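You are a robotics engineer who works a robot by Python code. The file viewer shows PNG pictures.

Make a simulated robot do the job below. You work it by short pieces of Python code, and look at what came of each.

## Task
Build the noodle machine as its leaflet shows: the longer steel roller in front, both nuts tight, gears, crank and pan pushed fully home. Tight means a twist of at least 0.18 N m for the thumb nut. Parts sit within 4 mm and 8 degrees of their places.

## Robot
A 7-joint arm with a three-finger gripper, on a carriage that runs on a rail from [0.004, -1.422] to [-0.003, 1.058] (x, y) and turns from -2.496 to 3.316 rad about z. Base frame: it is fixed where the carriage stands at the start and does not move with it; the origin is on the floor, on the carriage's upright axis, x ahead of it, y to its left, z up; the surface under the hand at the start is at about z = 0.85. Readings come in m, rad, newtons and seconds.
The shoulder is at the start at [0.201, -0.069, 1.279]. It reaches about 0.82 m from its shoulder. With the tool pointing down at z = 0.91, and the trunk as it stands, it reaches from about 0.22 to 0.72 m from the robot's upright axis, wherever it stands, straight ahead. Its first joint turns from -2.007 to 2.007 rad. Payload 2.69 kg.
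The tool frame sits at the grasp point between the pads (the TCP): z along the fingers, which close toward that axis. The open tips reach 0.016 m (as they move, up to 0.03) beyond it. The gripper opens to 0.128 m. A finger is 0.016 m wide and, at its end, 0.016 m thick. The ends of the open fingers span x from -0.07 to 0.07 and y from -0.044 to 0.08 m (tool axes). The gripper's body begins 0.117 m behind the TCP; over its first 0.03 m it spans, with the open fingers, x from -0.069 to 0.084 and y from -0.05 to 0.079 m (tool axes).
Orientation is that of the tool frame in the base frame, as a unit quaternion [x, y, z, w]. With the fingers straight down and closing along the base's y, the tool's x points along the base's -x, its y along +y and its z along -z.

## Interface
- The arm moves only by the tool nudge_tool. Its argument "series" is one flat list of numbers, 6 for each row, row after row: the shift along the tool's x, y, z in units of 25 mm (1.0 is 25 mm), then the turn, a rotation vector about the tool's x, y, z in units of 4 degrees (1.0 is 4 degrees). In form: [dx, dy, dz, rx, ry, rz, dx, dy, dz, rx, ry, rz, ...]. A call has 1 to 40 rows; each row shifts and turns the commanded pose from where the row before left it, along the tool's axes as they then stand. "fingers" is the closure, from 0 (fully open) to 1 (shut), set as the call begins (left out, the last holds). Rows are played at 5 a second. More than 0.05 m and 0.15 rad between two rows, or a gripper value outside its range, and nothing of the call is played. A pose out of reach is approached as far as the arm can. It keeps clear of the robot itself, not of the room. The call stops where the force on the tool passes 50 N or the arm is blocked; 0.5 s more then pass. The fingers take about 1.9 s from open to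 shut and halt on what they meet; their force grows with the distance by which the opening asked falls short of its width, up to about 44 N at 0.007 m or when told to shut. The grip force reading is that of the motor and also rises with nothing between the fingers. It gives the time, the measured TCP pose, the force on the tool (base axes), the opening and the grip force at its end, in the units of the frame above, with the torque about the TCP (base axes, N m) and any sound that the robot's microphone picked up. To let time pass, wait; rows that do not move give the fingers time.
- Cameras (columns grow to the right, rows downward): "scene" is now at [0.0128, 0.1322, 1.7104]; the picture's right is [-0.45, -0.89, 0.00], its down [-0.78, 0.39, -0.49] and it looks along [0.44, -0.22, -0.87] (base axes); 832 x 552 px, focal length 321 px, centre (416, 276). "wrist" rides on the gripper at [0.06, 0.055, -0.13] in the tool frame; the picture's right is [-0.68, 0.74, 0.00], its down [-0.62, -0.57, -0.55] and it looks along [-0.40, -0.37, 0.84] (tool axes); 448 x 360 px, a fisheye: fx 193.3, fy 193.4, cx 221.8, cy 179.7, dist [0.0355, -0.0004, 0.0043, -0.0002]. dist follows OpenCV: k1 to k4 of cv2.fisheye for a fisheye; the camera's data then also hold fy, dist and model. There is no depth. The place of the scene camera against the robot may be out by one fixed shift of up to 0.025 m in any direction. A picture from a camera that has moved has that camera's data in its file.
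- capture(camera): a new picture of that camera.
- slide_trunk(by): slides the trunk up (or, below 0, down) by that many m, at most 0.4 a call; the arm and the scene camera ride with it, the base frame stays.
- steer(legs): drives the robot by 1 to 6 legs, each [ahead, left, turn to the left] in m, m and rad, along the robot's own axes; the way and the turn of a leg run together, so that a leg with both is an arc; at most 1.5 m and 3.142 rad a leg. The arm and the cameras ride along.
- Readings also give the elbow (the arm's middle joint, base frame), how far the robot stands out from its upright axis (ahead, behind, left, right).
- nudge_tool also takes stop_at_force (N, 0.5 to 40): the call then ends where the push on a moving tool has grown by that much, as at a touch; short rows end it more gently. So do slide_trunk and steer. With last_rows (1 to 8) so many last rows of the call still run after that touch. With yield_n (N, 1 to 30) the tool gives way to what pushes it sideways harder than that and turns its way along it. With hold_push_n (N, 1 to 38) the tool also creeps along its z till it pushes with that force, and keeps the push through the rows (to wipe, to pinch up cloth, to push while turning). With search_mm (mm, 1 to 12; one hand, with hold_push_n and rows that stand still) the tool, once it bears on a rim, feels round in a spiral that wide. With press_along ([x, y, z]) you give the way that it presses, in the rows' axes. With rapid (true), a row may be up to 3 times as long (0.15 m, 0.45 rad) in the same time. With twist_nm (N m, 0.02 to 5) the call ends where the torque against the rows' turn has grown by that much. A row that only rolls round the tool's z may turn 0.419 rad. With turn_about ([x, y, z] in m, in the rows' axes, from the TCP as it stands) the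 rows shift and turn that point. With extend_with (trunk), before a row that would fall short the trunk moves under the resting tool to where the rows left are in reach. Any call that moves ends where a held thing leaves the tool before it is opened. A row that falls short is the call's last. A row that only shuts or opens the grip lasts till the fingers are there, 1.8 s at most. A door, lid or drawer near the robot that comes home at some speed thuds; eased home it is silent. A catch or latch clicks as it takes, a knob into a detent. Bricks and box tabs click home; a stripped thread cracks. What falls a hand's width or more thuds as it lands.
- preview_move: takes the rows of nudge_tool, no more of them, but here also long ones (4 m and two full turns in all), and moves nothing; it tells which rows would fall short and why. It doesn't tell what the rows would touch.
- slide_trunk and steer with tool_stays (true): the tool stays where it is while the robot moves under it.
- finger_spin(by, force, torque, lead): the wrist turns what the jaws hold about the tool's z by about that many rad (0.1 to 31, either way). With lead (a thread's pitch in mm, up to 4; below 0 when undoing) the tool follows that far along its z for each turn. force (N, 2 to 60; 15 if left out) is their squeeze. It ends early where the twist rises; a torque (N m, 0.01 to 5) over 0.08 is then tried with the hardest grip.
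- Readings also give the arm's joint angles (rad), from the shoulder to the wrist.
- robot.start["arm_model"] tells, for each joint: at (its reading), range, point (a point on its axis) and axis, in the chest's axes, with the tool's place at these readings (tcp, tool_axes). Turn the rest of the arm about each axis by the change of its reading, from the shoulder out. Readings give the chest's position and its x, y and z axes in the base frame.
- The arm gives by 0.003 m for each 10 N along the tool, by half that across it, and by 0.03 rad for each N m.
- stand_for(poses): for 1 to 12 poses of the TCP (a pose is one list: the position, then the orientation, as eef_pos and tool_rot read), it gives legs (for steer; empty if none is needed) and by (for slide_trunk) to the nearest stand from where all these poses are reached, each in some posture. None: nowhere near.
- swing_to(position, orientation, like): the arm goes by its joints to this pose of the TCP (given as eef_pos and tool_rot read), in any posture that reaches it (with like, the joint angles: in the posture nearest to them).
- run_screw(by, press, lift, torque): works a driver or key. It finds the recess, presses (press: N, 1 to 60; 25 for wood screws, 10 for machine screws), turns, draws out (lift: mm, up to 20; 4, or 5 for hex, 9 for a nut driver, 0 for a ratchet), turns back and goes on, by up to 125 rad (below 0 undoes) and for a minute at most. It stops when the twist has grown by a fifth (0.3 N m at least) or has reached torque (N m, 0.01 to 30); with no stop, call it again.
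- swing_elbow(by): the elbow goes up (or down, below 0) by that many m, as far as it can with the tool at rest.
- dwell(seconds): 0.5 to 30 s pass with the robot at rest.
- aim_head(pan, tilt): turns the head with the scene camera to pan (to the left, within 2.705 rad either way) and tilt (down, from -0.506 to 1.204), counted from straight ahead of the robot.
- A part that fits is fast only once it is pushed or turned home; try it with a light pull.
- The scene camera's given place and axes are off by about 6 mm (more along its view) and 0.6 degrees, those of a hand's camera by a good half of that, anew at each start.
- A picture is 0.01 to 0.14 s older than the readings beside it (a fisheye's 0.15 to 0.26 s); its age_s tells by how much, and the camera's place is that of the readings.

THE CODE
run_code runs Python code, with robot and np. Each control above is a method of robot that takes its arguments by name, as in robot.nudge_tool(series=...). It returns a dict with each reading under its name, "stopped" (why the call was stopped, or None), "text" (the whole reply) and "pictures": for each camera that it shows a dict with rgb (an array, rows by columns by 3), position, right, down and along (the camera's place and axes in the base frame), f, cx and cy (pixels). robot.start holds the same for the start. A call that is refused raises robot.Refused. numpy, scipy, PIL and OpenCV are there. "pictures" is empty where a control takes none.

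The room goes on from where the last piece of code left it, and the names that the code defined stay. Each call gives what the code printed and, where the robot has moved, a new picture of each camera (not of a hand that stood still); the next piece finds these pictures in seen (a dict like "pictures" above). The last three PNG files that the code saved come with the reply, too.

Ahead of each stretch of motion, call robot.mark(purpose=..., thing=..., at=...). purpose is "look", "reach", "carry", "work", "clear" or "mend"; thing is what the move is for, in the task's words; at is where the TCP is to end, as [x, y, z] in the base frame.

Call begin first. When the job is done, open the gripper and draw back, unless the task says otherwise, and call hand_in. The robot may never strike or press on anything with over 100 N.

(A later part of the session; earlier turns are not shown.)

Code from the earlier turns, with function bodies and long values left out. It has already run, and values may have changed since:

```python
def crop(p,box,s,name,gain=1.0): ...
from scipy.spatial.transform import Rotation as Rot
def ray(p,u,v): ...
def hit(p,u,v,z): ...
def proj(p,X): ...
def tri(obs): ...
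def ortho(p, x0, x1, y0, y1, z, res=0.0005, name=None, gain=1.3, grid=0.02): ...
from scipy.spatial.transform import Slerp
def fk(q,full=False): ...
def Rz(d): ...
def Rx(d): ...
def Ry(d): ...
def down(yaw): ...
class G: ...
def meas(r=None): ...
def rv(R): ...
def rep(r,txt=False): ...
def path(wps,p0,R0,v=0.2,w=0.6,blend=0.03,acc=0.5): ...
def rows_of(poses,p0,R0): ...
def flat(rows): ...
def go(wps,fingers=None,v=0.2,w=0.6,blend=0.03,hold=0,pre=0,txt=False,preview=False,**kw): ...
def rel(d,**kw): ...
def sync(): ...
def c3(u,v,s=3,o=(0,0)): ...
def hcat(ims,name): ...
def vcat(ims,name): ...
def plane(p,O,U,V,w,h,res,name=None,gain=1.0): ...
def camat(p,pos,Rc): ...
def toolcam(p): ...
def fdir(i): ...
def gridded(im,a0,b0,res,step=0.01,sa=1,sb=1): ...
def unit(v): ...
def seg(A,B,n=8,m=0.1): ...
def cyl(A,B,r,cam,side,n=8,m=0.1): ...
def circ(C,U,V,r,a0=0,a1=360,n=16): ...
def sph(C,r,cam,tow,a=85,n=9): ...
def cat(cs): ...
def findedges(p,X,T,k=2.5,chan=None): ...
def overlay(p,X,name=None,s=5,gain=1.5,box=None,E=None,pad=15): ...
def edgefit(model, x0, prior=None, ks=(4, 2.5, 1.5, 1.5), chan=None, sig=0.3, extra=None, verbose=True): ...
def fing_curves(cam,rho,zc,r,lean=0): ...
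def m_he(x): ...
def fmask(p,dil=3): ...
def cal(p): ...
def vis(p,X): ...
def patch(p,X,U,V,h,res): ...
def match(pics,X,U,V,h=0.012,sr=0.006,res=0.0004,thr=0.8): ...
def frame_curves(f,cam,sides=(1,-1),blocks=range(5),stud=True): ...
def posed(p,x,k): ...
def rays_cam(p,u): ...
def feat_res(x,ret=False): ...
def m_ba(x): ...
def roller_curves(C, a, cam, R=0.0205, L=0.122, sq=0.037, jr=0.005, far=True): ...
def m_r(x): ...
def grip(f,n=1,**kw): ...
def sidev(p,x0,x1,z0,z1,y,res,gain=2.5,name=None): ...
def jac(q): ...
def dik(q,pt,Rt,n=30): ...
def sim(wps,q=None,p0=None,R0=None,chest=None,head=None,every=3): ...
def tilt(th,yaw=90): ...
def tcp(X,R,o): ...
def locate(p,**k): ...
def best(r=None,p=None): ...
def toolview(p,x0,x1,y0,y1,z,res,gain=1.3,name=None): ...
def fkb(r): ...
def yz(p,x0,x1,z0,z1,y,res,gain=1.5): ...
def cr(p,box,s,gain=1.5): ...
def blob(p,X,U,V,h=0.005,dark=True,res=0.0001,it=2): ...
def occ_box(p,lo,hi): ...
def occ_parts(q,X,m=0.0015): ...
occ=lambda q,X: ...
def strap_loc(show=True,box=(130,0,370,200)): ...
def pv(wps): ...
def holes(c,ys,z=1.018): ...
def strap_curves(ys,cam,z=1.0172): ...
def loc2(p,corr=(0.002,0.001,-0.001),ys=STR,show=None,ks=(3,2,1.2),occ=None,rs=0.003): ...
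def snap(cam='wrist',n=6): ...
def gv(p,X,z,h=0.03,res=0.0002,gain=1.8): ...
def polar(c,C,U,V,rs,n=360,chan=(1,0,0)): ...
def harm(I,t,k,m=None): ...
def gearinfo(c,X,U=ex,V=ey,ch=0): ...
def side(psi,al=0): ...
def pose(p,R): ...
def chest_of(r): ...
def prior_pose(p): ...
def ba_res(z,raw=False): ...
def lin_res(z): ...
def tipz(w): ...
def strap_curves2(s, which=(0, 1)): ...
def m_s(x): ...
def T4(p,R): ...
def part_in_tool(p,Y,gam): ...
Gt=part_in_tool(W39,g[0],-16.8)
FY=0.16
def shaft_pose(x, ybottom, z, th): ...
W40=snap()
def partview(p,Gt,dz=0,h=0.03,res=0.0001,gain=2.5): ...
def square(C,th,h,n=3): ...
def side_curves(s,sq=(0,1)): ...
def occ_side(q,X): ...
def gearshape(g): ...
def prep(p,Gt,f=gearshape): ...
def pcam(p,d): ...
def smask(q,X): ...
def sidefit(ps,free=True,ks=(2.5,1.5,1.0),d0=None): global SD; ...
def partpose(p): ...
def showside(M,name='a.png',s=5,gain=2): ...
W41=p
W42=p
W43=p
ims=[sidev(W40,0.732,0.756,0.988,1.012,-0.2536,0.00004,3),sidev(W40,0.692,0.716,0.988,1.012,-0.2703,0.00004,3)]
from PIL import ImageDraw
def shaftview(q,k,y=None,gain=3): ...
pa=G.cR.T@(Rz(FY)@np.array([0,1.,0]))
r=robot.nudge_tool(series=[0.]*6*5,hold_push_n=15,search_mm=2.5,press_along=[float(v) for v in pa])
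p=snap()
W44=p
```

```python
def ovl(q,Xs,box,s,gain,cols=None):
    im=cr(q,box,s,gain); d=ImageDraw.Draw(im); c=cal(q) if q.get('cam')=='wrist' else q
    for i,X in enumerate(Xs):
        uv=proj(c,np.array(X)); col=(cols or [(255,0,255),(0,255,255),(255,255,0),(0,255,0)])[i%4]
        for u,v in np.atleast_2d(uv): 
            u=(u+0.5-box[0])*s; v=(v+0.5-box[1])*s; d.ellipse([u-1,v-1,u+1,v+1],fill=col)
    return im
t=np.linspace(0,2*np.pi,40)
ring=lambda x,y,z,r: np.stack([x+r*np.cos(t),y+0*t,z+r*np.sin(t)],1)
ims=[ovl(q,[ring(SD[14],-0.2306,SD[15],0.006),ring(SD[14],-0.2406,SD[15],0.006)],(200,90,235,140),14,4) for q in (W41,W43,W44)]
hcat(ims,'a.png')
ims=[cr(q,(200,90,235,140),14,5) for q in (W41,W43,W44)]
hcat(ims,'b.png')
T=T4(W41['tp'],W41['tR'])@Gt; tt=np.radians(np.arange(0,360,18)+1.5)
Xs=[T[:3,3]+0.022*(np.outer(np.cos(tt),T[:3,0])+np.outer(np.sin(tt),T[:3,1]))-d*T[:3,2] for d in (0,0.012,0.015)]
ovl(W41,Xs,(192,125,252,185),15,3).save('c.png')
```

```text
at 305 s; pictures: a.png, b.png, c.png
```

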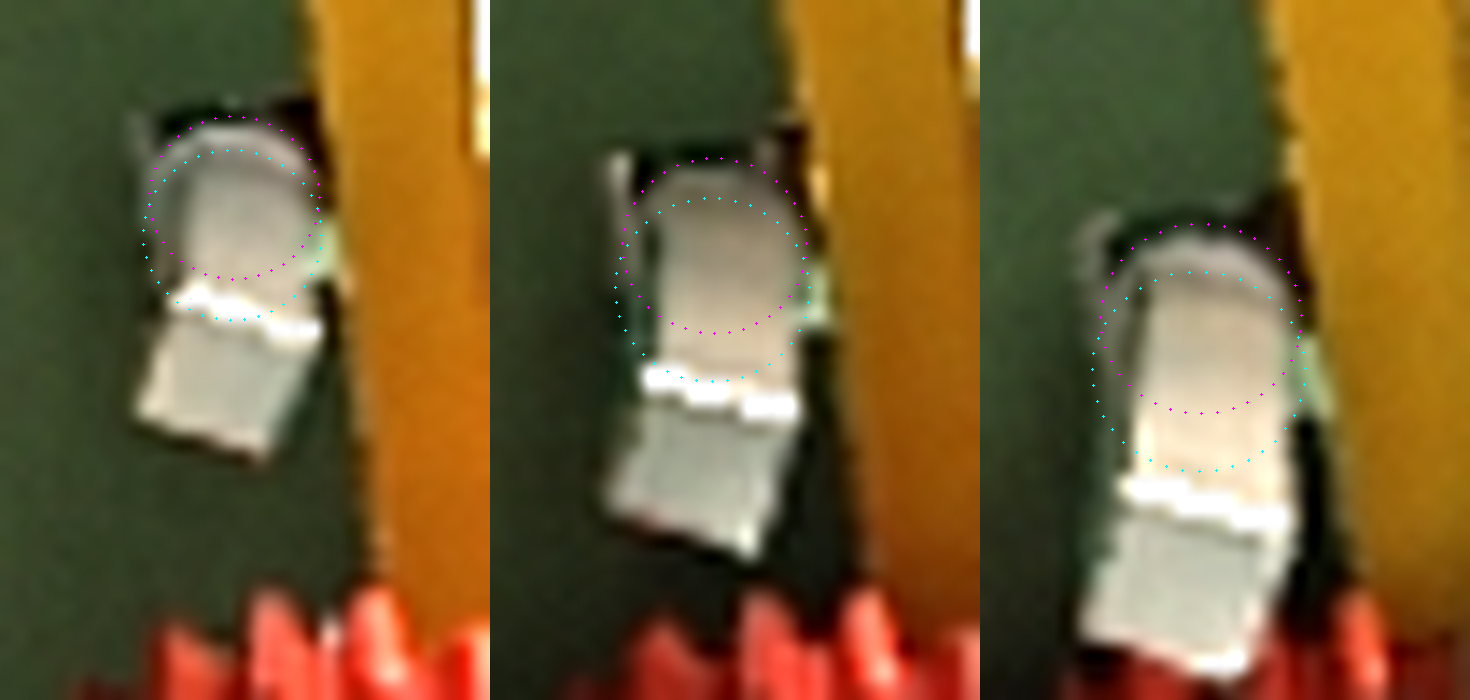

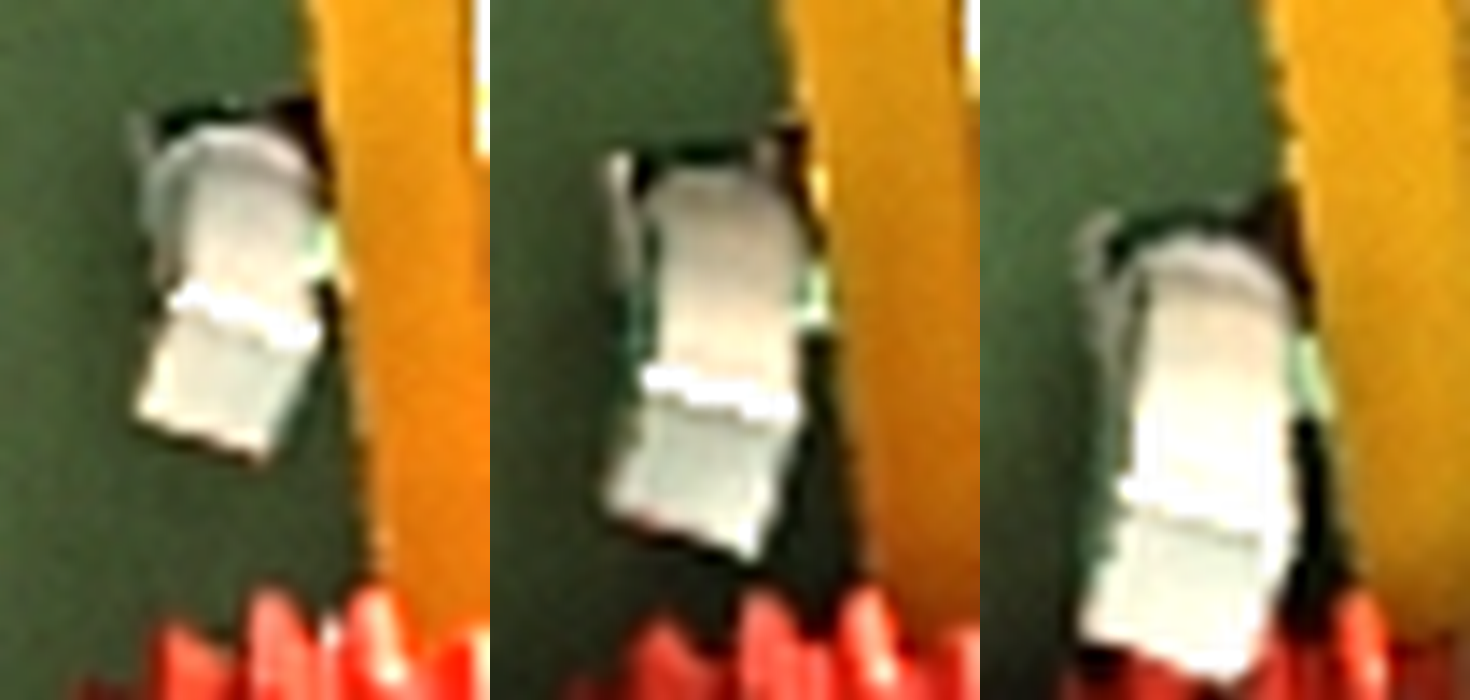

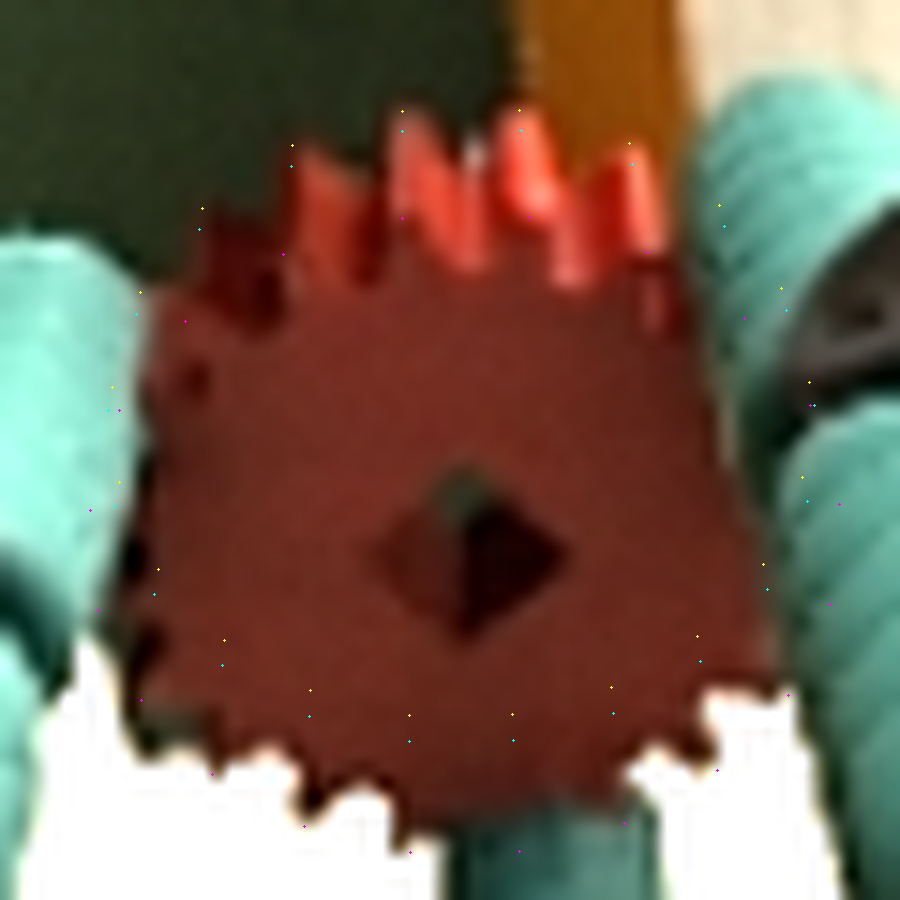

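```python
y_home=G.cp[1]
r=go([(G.cp+[0,0.010,0],None)],v=0.015,stop_at_force=20); ph=meas()[0]; print(best()[0])
r=go([(G.cp+[0,-0.006,0],None)],v=0.008,stop_at_force=4,hold=2,txt=True); print(best()[0])
p=snap(); prep(p,Gt); M=sidefit([p],free=False); partpose(p); W45=p
hcat([partview(q,Gt,gain=3) for q in (W44,W45)],'a.png')
```

```text
t=305.8 pos [ 0.7447 -0.2647  0.9992] fk [ 0.7442 -0.263   0.9988] cmd [ 0.7421 -0.2552  0.9991] dR [-0.02  0.16 -0.62] F [-4.6, -13.4, -0.2] T [-0.03, 0.02, 0.18] w 0.0395 ff 43.1 stop None
   extra {"joints allow a turn about the tool's z of": [4.538, -1.745]}
[ 0.7443 -0.2635  0.9989]
t=307.2 pos [ 0.7446 -0.2647  0.9992] fk [ 0.7432 -0.2631  0.9993] cmd [ 0.7421 -0.2612  0.9991] dR [ 0.05  0.08 -0.86] F [0.5, -8.0, 1.4] T [-0.01, 0.04, 0.07] w 0.0395 ff 43.4 stop None
time: 307.2
eef_pos: [0.7446, -0.2647, 0.9992]
tool_rot: [-0.178, 0.682, 0.67, 0.233]
ft_force: [0.5, -8.0, 1.4]
mean force: [-1.04, -8.13, 0.64]
torque: [-0.01, 0.04, 0.07]
gripper_width: 0.0395
finger_force: 43.4
joint angles: [0.0, -0.019, 1.26, 0.838, 1.07, 1.791, -1.676]
elbow: [0.5034, -0.5475, 1.0853]
joints allow a turn about the tool's z of: [4.538, -1.745]
trunk travel left (down, up): [-0.647, 0.343]
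robot x, y, heading: [0.0014, -0.5568, 0.012]
stands out: [0.803, 0.219, 1.826, 1.075]
chest position: [0.0022, -0.5582, 1.0296]
chest axes: [[1.0, 0.0074, 0.0001], [-0.0074, 1.0, 0.0011], [-0.0001, -0.0011, 1.0]]
head pan, tilt: [-0.464, 1.054]
[ 0.7436 -0.2635  0.9993]
pic 70 wrist 3
n [71] med|r| [0.16]
 d [-0.3 -0.6  0.5  3.3  0.5  0.4]
far face [ 745.7 -230.  1000.2] axis x,z deg [0.6  0.28] th -55.2
at 307 s; pictures: scene, wrist, a.png
```

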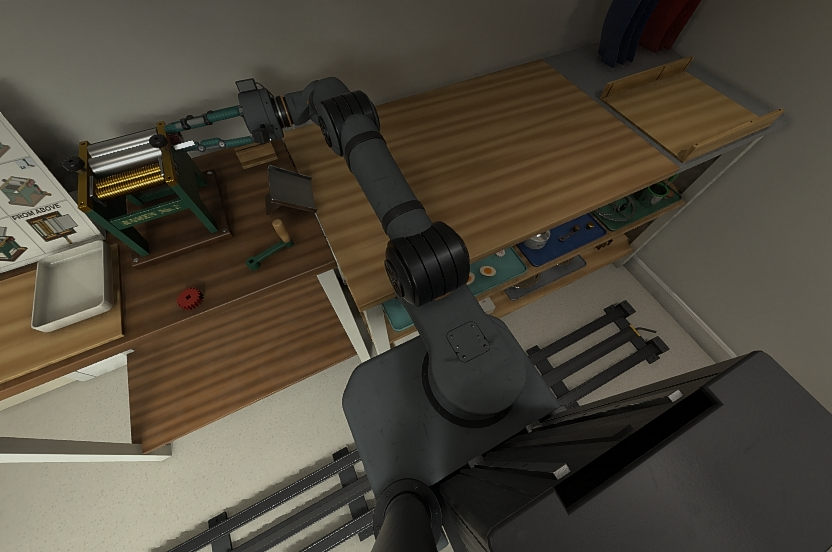

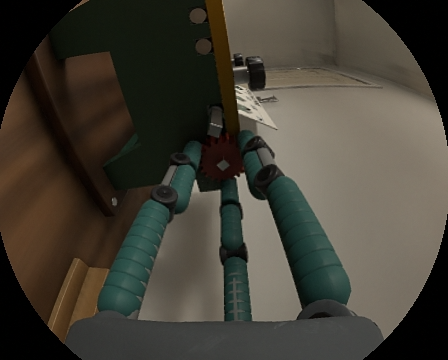

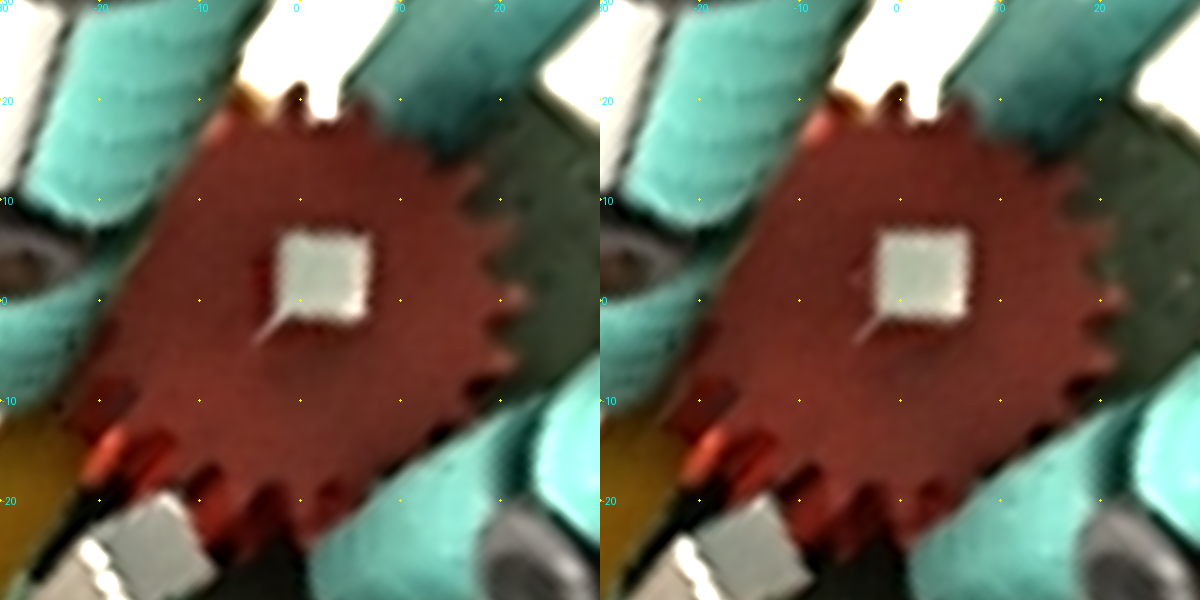

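```python
r=go([(G.cp+[0,-0.009,0],None)],v=0.015,hold=3); print(best()[0])
p=snap(); prep(p,Gt); M=sidefit([p],free=False); partpose(p); W46=p
hcat([partview(q,Gt,gain=3) for q in (W45,W46)],'a.png')
```

```text
t=308.7 pos [ 0.7433 -0.2674  1.0001] fk [ 0.7425 -0.2666  0.9995] cmd [ 0.7421 -0.2702  0.9991] dR [-0.07  0.16 -0.47] F [-0.4, 0.7, -0.1] T [-0.02, -0.01, 0.0] w 0.0395 ff 44.2 stop None
   extra {'mean force': [-0.17, -0.1, -0.34], "joints allow a turn about the tool's z of": [4.538, -1.745]}
[ 0.7427 -0.2668  0.9997]
pic 71 wrist 4
n [65] med|r| [0.14]
 d [-0.7  0.9 -0.4  2.8  1.9 -0.2]
far face [ 744.6 -231.6  999.9] axis x,z deg [0.37 0.08] th -55.3
at 309 s; pictures: scene, wrist, a.png
```

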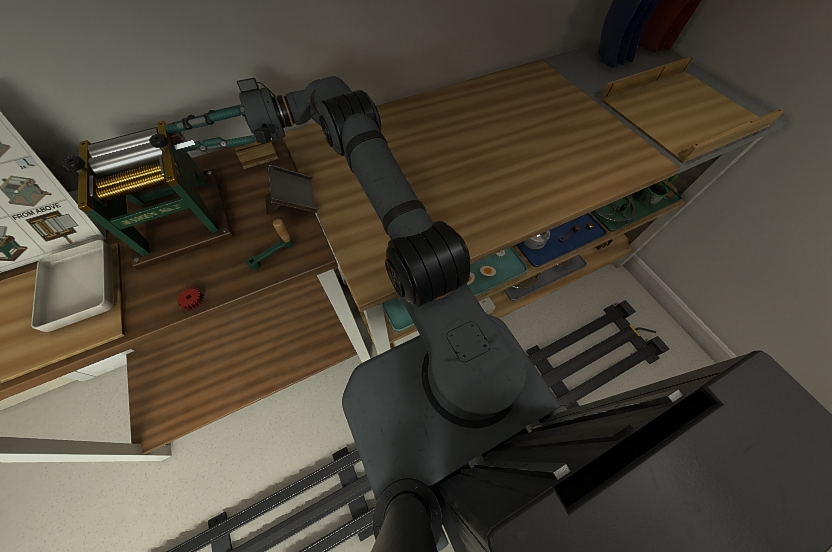

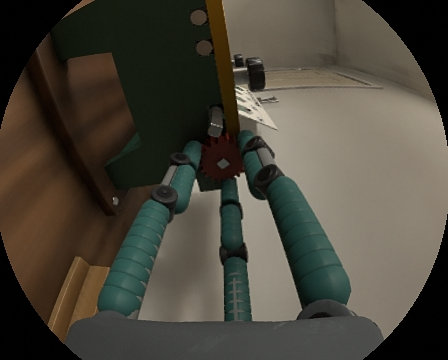

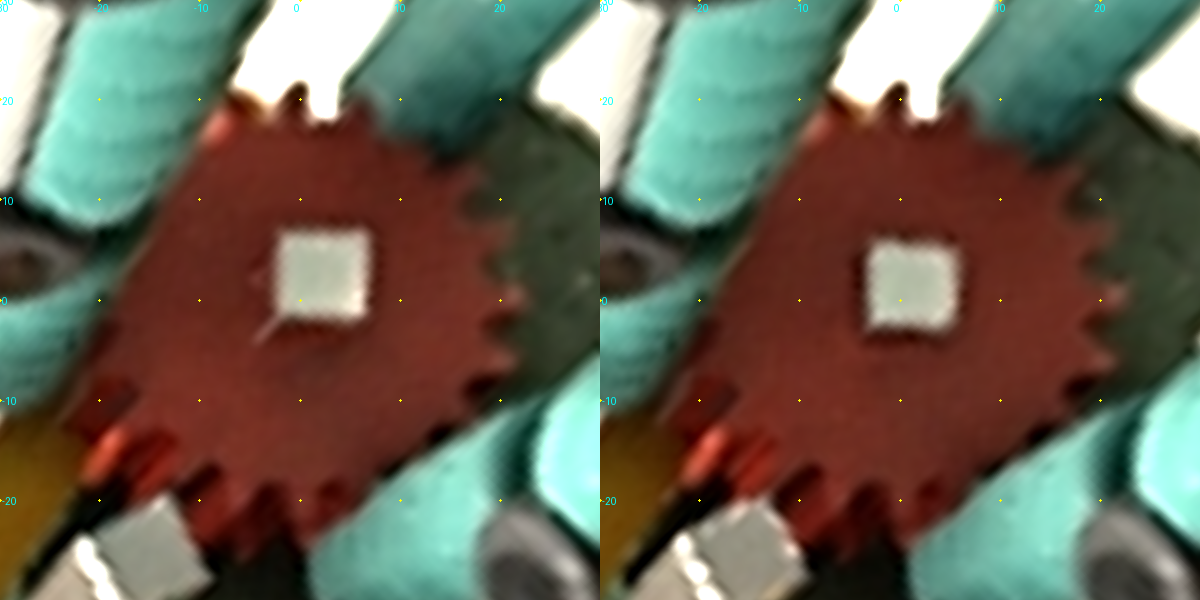

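```python
c0=G.cp.copy()
r=go([([c0[0]-0.001,-0.250,c0[2]],None)],v=0.025,stop_at_force=22,hold=1); print(best()[0])
r=go([([c0[0]-0.0005,-0.2655,c0[2]],None)],v=0.04,hold=2); print(best()[0])
p=snap(); prep(p,Gt); M=sidefit([p],free=False); partpose(p); W47=p
hcat([partview(q,Gt,gain=3) for q in (W45,W47)],'a.png')
Rb=down(19.4); Rm=Slerp([0,1],Rot.from_matrix([G.cR,Rb]))(0.6).as_matrix()
wB=[([0.738,-0.325,1.002],G.cR),([0.55,-0.315,1.03],Rm),([0.4446,-0.1498,0.935],Rb)]
pv(wB); sim(wB)
```

```text
t=310.1 pos [ 0.7434 -0.2636  0.999 ] fk [ 0.7438 -0.2616  0.9997] cmd [ 0.7411 -0.25    0.9991] dR [ 0.11  0.33 -0.75] F [-5.2, -19.4, -0.1] T [-0.03, 0.02, 0.24] w 0.0395 ff 43.9 stop None
   extra {"joints allow a turn about the tool's z of": [4.538, -1.745]}
[ 0.7437 -0.2621  0.9995]
t=311.2 pos [ 0.7434 -0.2636  0.999 ] fk [ 0.7433 -0.2638  0.999 ] cmd [ 0.7416 -0.2655  0.9991] dR [ 0.08  0.26 -0.68] F [1.2, -1.4, 1.4] T [0.03, 0.01, 0.05] w 0.0395 ff 43.8 stop None
   extra {'mean force': [0.28, -2.9, 0.96], "joints allow a turn about the tool's z of": [4.538, -1.745]}
[ 0.7433 -0.2637  0.999 ]
pic 72 wrist 5
n [72] med|r| [0.15]
 d [-0.  -0.2  0.7  3.3  1.4 -0.6]
far face [ 745.7 -229.9 1000.1] axis x,z deg [0.5  0.21] th -55.2
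every row is in reach
0 [ 0.741 -0.275  1.   ] [ 0.02 -0.02  1.27  0.82  1.04  1.83 -1.68] 0.0000
3 [ 0.703 -0.323  1.007] [ 0.09 -0.01  0.96  1.24  0.9   1.75 -1.75] 0.0000
6 [ 0.632 -0.319  1.018] [ 0.01  0.02  0.53  1.63  0.75  1.44 -1.46] 0.0000
9 [ 0.562 -0.315  1.028] [-0.13  0.01  0.22  1.75  0.4   1.3  -0.97] 0.0000
12 [ 0.502 -0.24   0.987] [-0.48  0.01  0.22  1.73  0.    1.19 -0.37] 0.0001
15 [ 0.449 -0.157  0.939] [-0.76 -0.03  0.48  1.46 -0.38  1.4   0.05] 0.0000
16 [ 0.445 -0.15   0.935] [-0.78 -0.04  0.51  1.41 -0.41  1.44  0.07] 0.0000
at 311 s; pictures: scene, wrist, a.png
```

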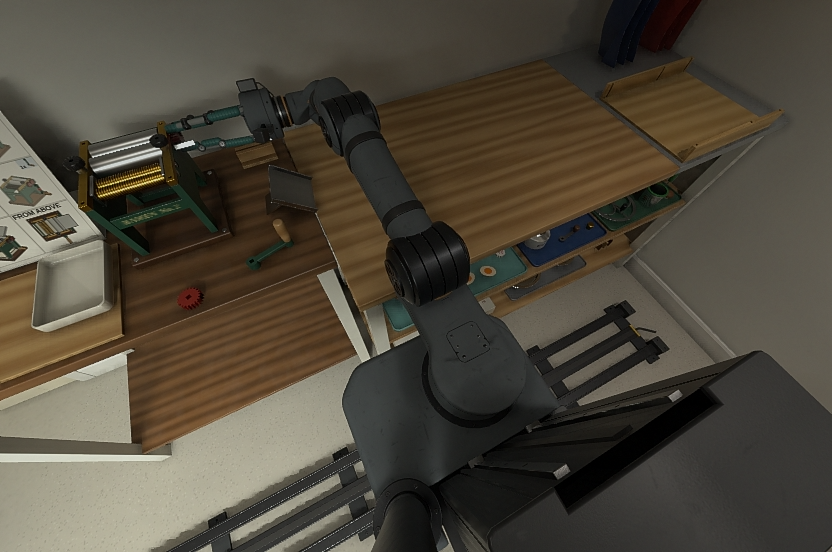

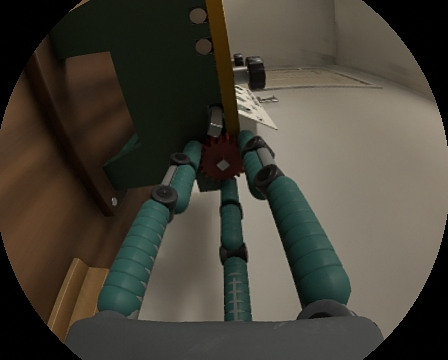

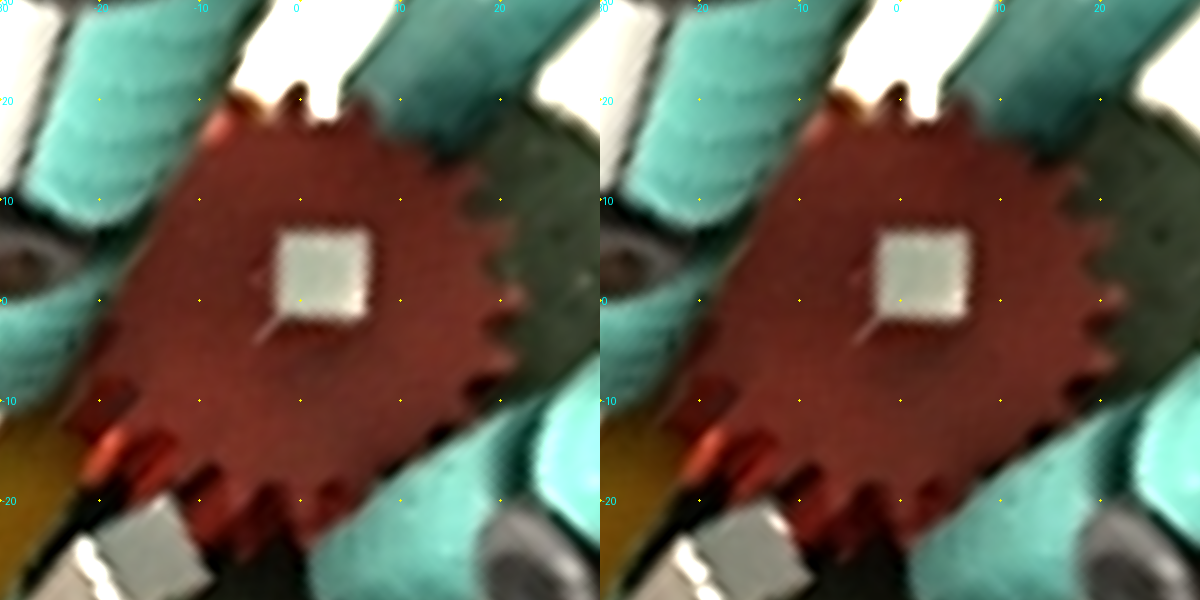

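```python
robot.mark(purpose='clear',thing='first gear',at=[0.738,-0.325,1.002])
grip(1-0.058/0.128)
robot.mark(purpose='reach',thing='second gear',at=[0.4446,-0.1498,0.882])
go(wB,hold=2,blend=0.03)
G.discs=[(SD[18],SD[19],0.0235,-0.2306,-0.247)]
p=snap(); W48=p; c=cal(p)
gi=gearinfo(c,np.array([0.4446,-0.1498,0.863])); print(gi)
ortho(c,0.40,0.49,-0.195,-0.105,0.863,0.00015,'a.png',2,0.01)
```

```text
t=312.0 pos [ 0.7432 -0.2644  0.9991] fk [ 0.7428 -0.2634  0.999 ] cmd [ 0.7416 -0.2655  0.9991] dR [-0.07  0.26 -0.72] F [-1.0, -0.8, 0.4] T [0.0, 0.01, 0.07] w 0.0583 ff 0.2 stop None
   extra {'mean force': [0.13, -1.37, 0.32], "joints allow a turn about the tool's z of": [4.538, -1.745]}
t=315.9 pos [ 0.4454 -0.1449  0.937 ] fk [ 0.4453 -0.1442  0.9359] cmd [ 0.4446 -0.1498  0.935 ] dR [-0.23 -0.04 -0.64] F [0.0, -0.2, -1.2] T [0.03, -0.01, 0.02] w 0.0583 ff 0.1 stop None
   extra {'mean force': [-0.24, 0.25, 0.03], "joints allow a turn about the tool's z of": [3.142, -3.142]}
pic 73 wrist 3
(array([ 0.4444, -0.1495,  0.863 ]), np.float64(8.32), np.float64(24.2), 20, np.float64(4.4))
at 316 s; pictures: scene, wrist, a.png
```

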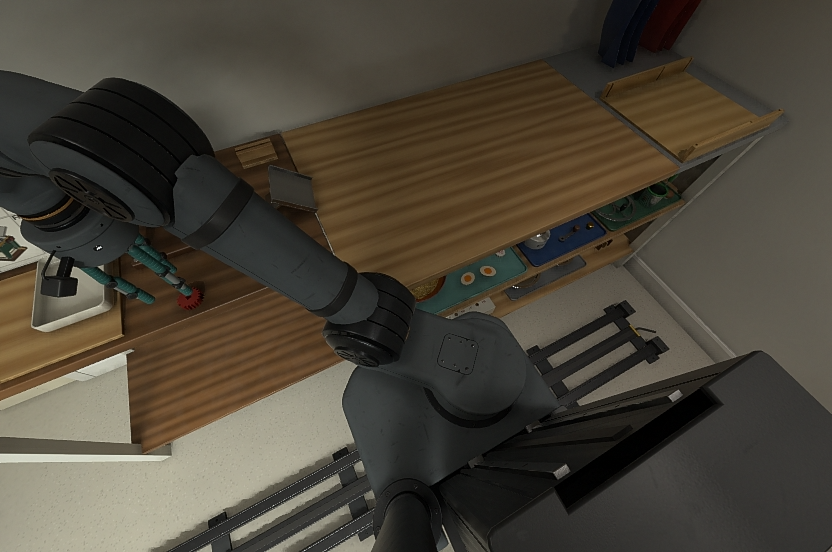

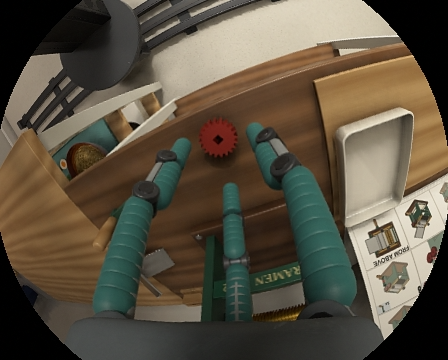

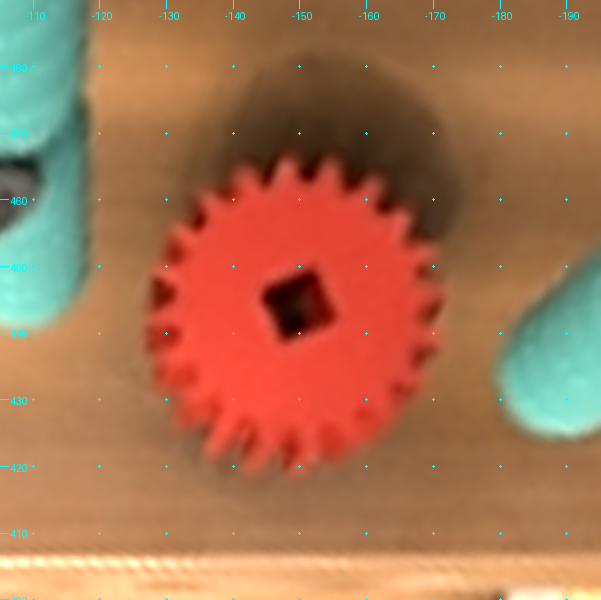

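```python
G.cp,G.cR=W48['tp'].copy(),W48['tR'].copy(); print(G.cp)
YB=gi[0].copy()
go([([YB[0],YB[1],0.905],Rb),([YB[0],YB[1],0.8822],Rb)],v=0.08,blend=0.01,hold=1)
print(best()[0])
p=snap(); W49=p; print(p['tp']); gi2=gearinfo(cal(p),YB); print(gi2, p['tp']-gi2[0])
```

```text
[ 0.4453 -0.1448  0.9365]
t=317.3 pos [ 0.4446 -0.1486  0.8823] fk [ 0.4441 -0.1483  0.8816] cmd [ 0.4444 -0.1495  0.8822] dR [ 0.04  0.47 -0.17] F [0.2, 0.8, -0.7] T [-0.02, 0.01, 0.02] w 0.0583 ff 0.0 stop None
   extra {"joints allow a turn about the tool's z of": [3.142, -3.142]}
[ 0.4442 -0.1484  0.8818]
pic 74 wrist 3
[ 0.4441 -0.1486  0.8817]
(array([ 0.4442, -0.1479,  0.863 ]), np.float64(8.58), np.float64(22.2), 20, np.float64(4.6)) [-0.0001 -0.0007  0.0187]
at 317 s; pictures: scene, wrist
```

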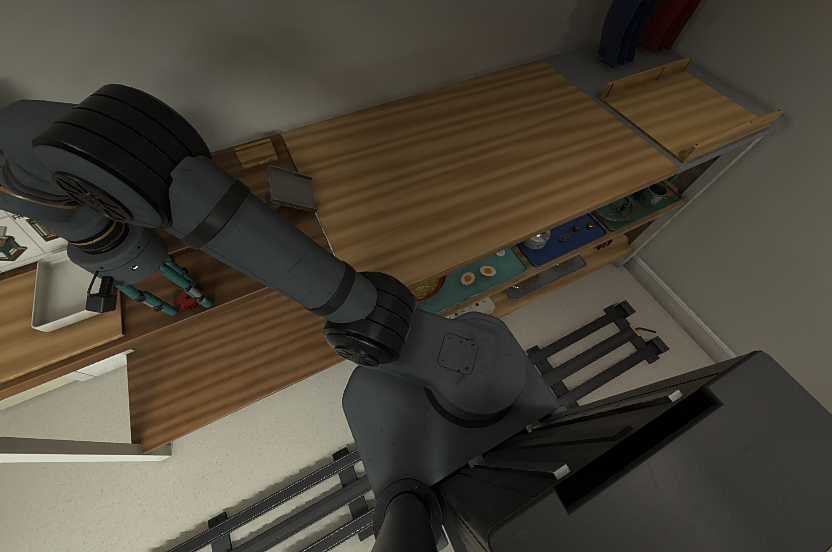

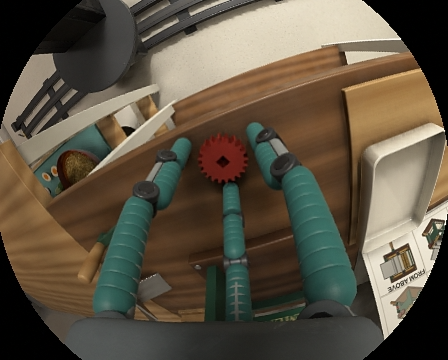

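```python
grip(1.0)
p=snap(); W50=p; gi3=gearinfo(cal(p),gi2[0]); print(gi3, p['tp']-gi3[0])
GtA=Gt.copy()
Gt=part_in_tool(p,gi3[0],gi3[2]); print(Gt)
partview(p,Gt,gain=2.5).save('a.png')
pS,RS=shaft_pose(SD[14],-0.282,SD[15],-27); print(pS,RS, 'single finger dir',np.degrees(np.arctan2(RS[2,1],RS[0,1])))
Rm=Slerp([0,1],Rot.from_matrix([G.cR,RS]))(0.5).as_matrix()
wC=[(G.cp+[0,0,0.06],G.cR),([0.53,-0.30,1.02],Rm),(pS+[-0.01,-0.035,0.004],RS),(pS,RS)]
pv(wC); sim(wC)
```

```text
t=318.7 pos [ 0.4446 -0.1486  0.8824] fk [ 0.4436 -0.1488  0.8812] cmd [ 0.4444 -0.1495  0.8822] dR [ 0.04  0.47 -0.17] F [0.0, -0.1, 0.2] T [-0.01, 0.0, 0.0] w 0.0391 ff 41.9 stop None
   extra {'mean force': [0.08, -0.04, -0.03], "joints allow a turn about the tool's z of": [3.142, -3.142]}
pic 75 wrist 4
(array([ 0.4441, -0.1485,  0.863 ]), np.float64(8.66), np.float64(23.1), 21, np.float64(0.1)) [-0.0003 -0.0005  0.0185]
[[-0.9977  0.067   0.0058 -0.0006]
 [ 0.067   0.9977  0.0034  0.0003]
 [-0.0056  0.0038 -1.      0.0185]
 [ 0.      0.      0.      1.    ]]
[ 0.7037 -0.3155  1.0002] [[-0.8586  0.5127 -0.006 ]
 [-0.0082 -0.002   1.    ]
 [ 0.5127  0.8586  0.006 ]] single finger dir 59.15685585012064
every row is in reach
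0 [ 0.444 -0.15   0.891] [-0.76 -0.06  0.56  1.53 -0.34  1.24  0.15] 0.0000
3 [ 0.46  -0.176  0.956] [-0.66 -0.03  0.42  1.49 -0.25  1.41 -0.03] 0.0000
6 [ 0.493 -0.235  0.987] [-0.42  0.04  0.34  1.6   0.08  1.44 -0.34] 0.0000
9 [ 0.527 -0.293  1.016] [-0.19  0.09  0.39  1.62  0.3   1.63 -0.63] 0.0000
12 [ 0.587 -0.318  1.014] [-0.06  0.11  0.64  1.49  0.48  1.79 -0.8 ] 0.0000
15 [ 0.651 -0.337  1.008] [ 0.02  0.11  0.94  1.28  0.65  1.98 -0.86] 0.0000
18 [ 0.701 -0.324  1.001] [ 0.    0.11  1.17  1.03  0.83  2.04 -0.78] 0.0000
19 [ 0.704 -0.316  1.   ] [-0.01  0.11  1.18  1.01  0.85  2.02 -0.76] 0.0000
at 319 s; pictures: scene, wrist, a.png
```

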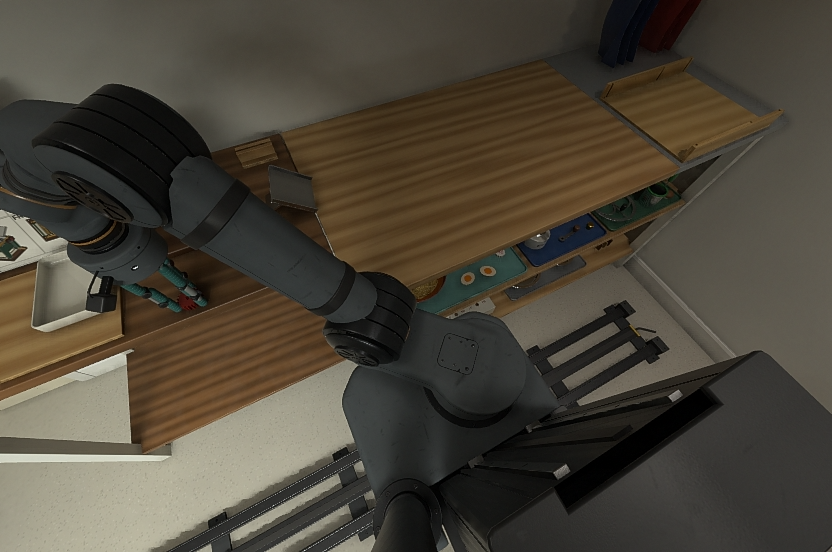

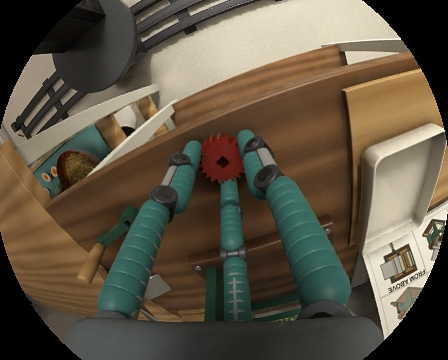

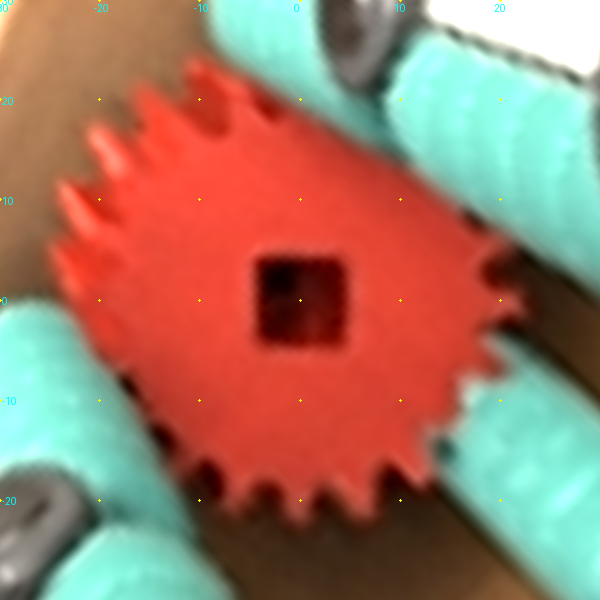

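```python
robot.mark(purpose='carry',thing='second gear',at=[float(v) for v in pS])
go(wC,hold=2,blend=0.03)
p=snap(); prep(p,Gt); M=sidefit([p],free=False); partpose(p); W51=p
print(gearinfo(toolcam(p),Gt[:3,3],Gt[:3,0],Gt[:3,1]))
showside(M[0],'a.png')
sidev(cal(p),0.67,0.78,0.965,1.035,-0.2455,0.0001,3,'b.png')
```

```text
t=323.2 pos [ 0.7045 -0.3146  0.9965] fk [ 0.7048 -0.3148  0.9965] cmd [ 0.7037 -0.3155  1.0002] dR [-0.23  0.26  0.05] F [0.1, -0.1, -1.2] T [-0.07, 0.01, -0.01] w 0.0391 ff 41.8 stop None
   extra {'mean force': [0.08, 0.25, -1.41], "joints allow a turn about the tool's z of": [3.665, -2.269]}
pic 76 wrist 6
n [54] med|r| [0.17]
 d [-0.  -0.6  0.8  0.   0.6  1.8]
far face [ 704.8 -281.9  997.2] axis x,z deg [-0.3  -0.16] th -27.3
(array([-0.0006,  0.0002,  0.0185]), np.float64(8.43), np.float64(-1.0), 19, np.float64(0.8))
at 323 s; pictures: scene, wrist, a.png, b.png
```

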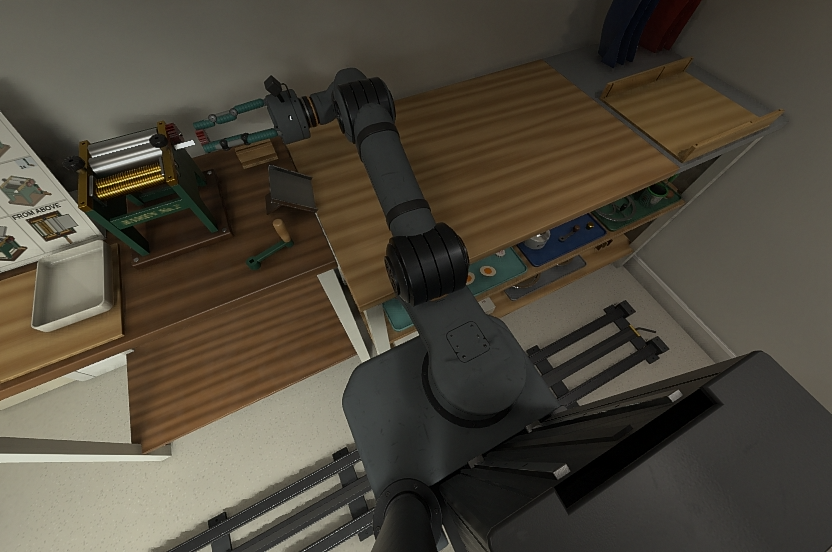

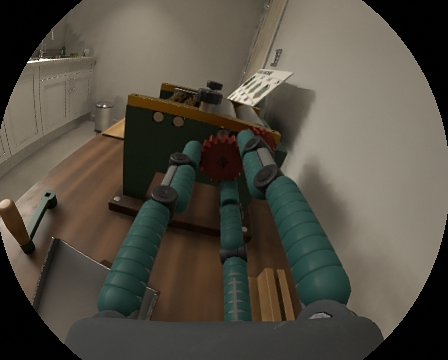

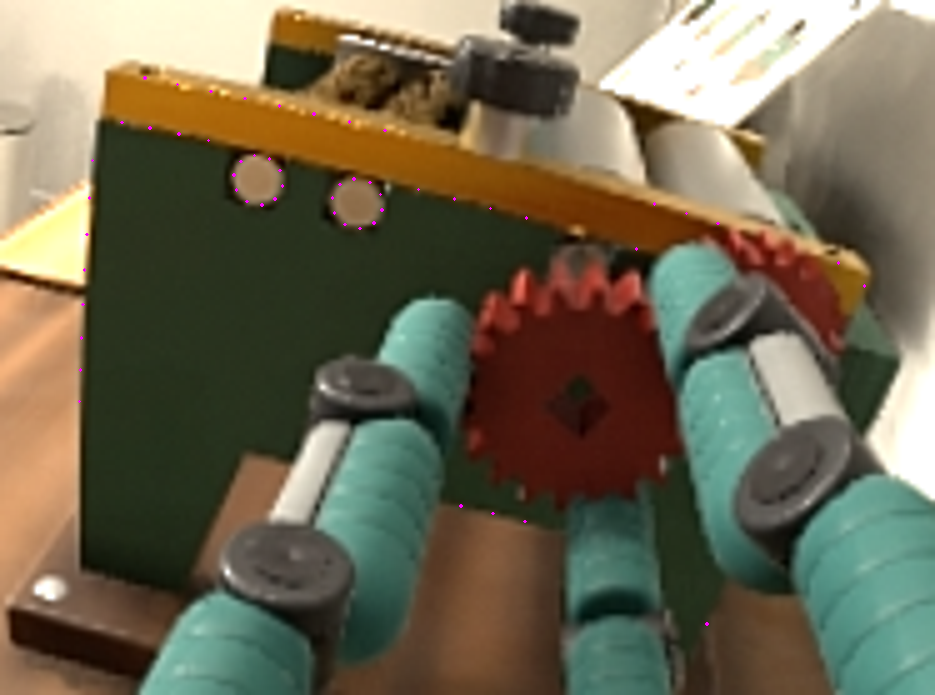

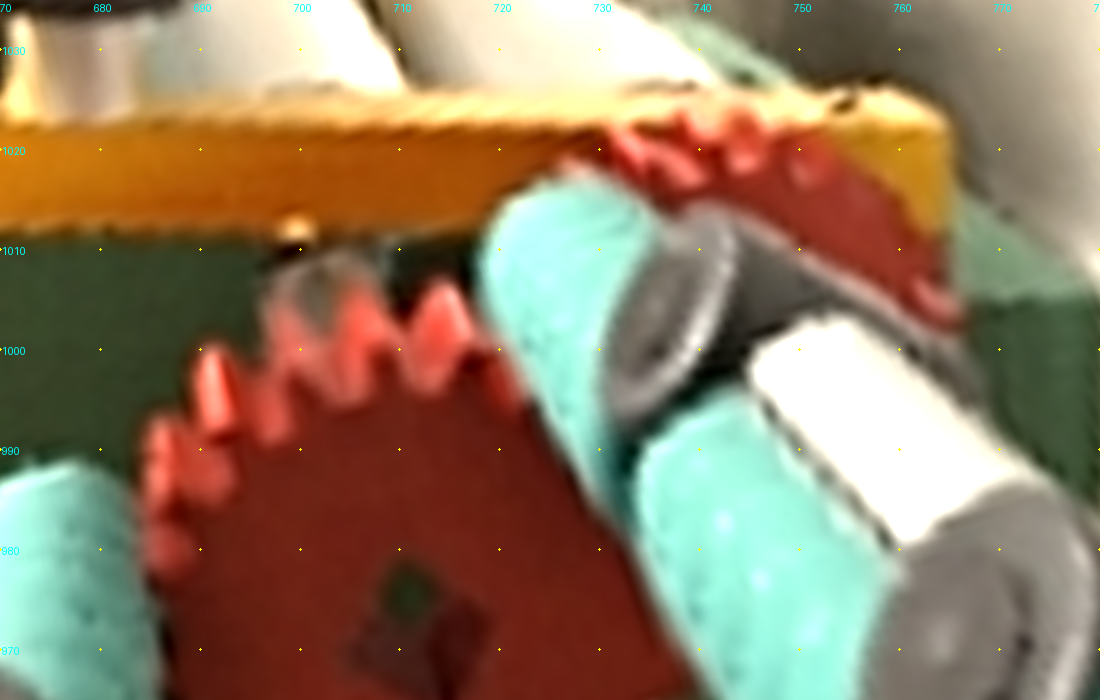

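```python
far,ax,th=partpose(W51)
G.cp,G.cR=W51['tp'].copy(),W51['tR'].copy()
p1,R1=shaft_pose(SD[14]+0.0002,-0.2775,SD[15],-27); p2,R2=shaft_pose(SD[14]+0.0002,-0.2735,SD[15],-27)
go([(p1,R1),(p2,R2)],v=0.03,blend=0.002,hold=2)
p=snap(); prep(p,Gt); M=sidefit([p],free=False); partpose(p); W52=p
showside(M[0],'a.png')
```

```text
far face [ 704.8 -281.9  997.2] axis x,z deg [-0.3  -0.16] th -27.3
t=324.2 pos [ 0.7046 -0.3069  0.9999] fk [ 0.7038 -0.3065  0.9998] cmd [ 0.7039 -0.307   1.0002] dR [ 0.14 -0.02  0.19] F [-0.1, 0.3, -1.1] T [-0.04, -0.01, 0.02] w 0.0391 ff 41.5 stop None
   extra {'mean force': [0.18, -0.35, -1.03], "joints allow a turn about the tool's z of": [3.665, -2.269]}
pic 77 wrist 6
n [50] med|r| [0.13]
 d [-0.3 -0.1  0.1  0.3  0.4  1.9]
far face [ 703.8 -273.3  999.7] axis x,z deg [-0.39  0.21] th -27.0
at 324 s; pictures: scene, wrist, a.png
```

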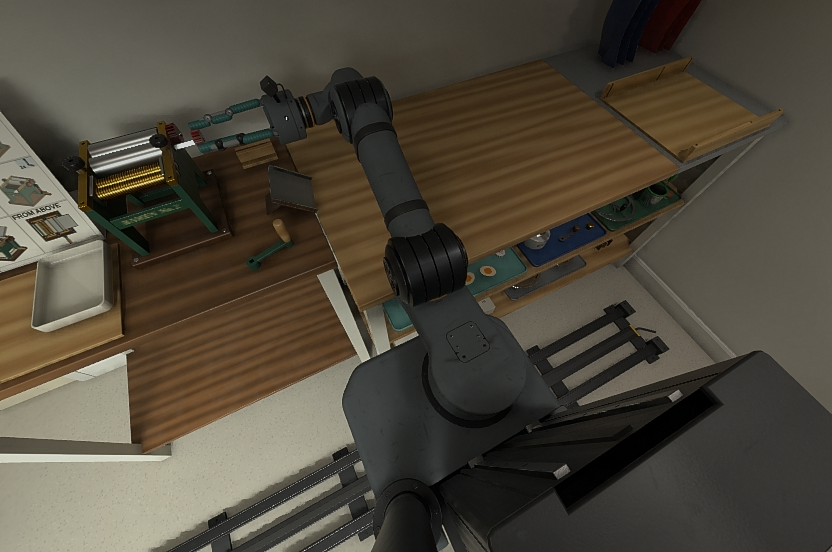

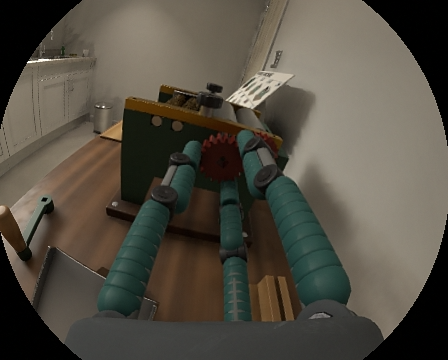

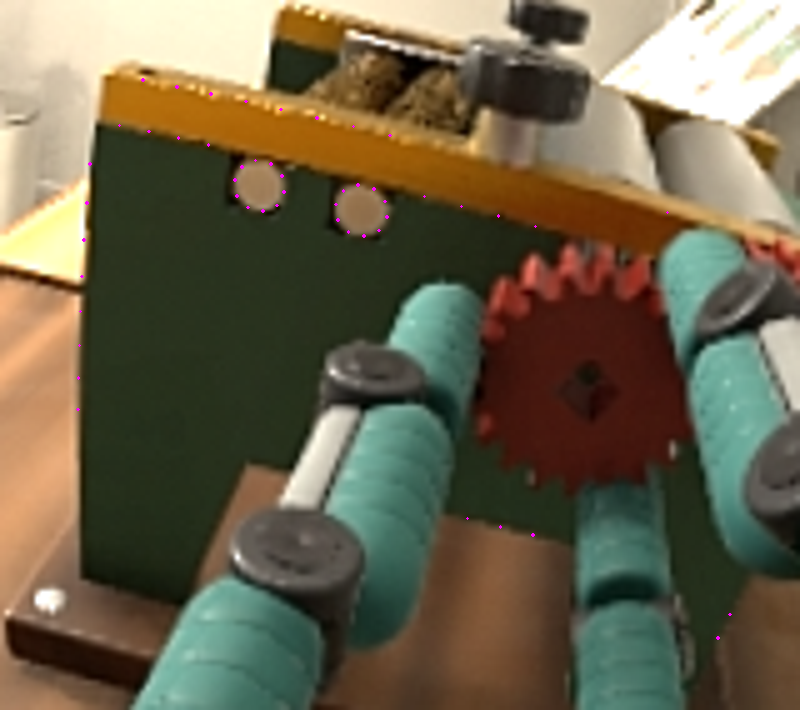

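```python
c0=G.cp.copy(); pe=c0+[-0.0002,0.046,0.0005]
robot.mark(purpose='work',thing='second gear',at=[float(v) for v in pe])
r=go([(c0+[0,0.002,0.0005],None),(pe,None)],v=0.02,blend=0.001,stop_at_force=8)
p=snap(); prep(p,Gt); M=sidefit([p],free=False); partpose(p); W53=p
hcat([partview(q,Gt,gain=4) for q in (W52,W53)],'a.png')
```

```text
t=327.1 pos [ 0.7044 -0.2644  1.0011] fk [ 0.7038 -0.2624  1.0015] cmd [ 0.7037 -0.261   1.0007] dR [ 0.    0.08 -0.02] F [-0.2, -3.9, -4.8] T [-0.13, 0.0, -0.01] w 0.0391 ff 41.6 stop None
   extra {"joints allow a turn about the tool's z of": [3.665, -2.269]}
pic 78 wrist 7
n [47] med|r| [0.13]
 d [ 0.2 -0.2  0.2 -0.   0.3  2.1]
far face [ 704.3 -229.9 1001.5] axis x,z deg [-0.33  0.04] th -27.0
at 327 s; pictures: scene, wrist, a.png
```

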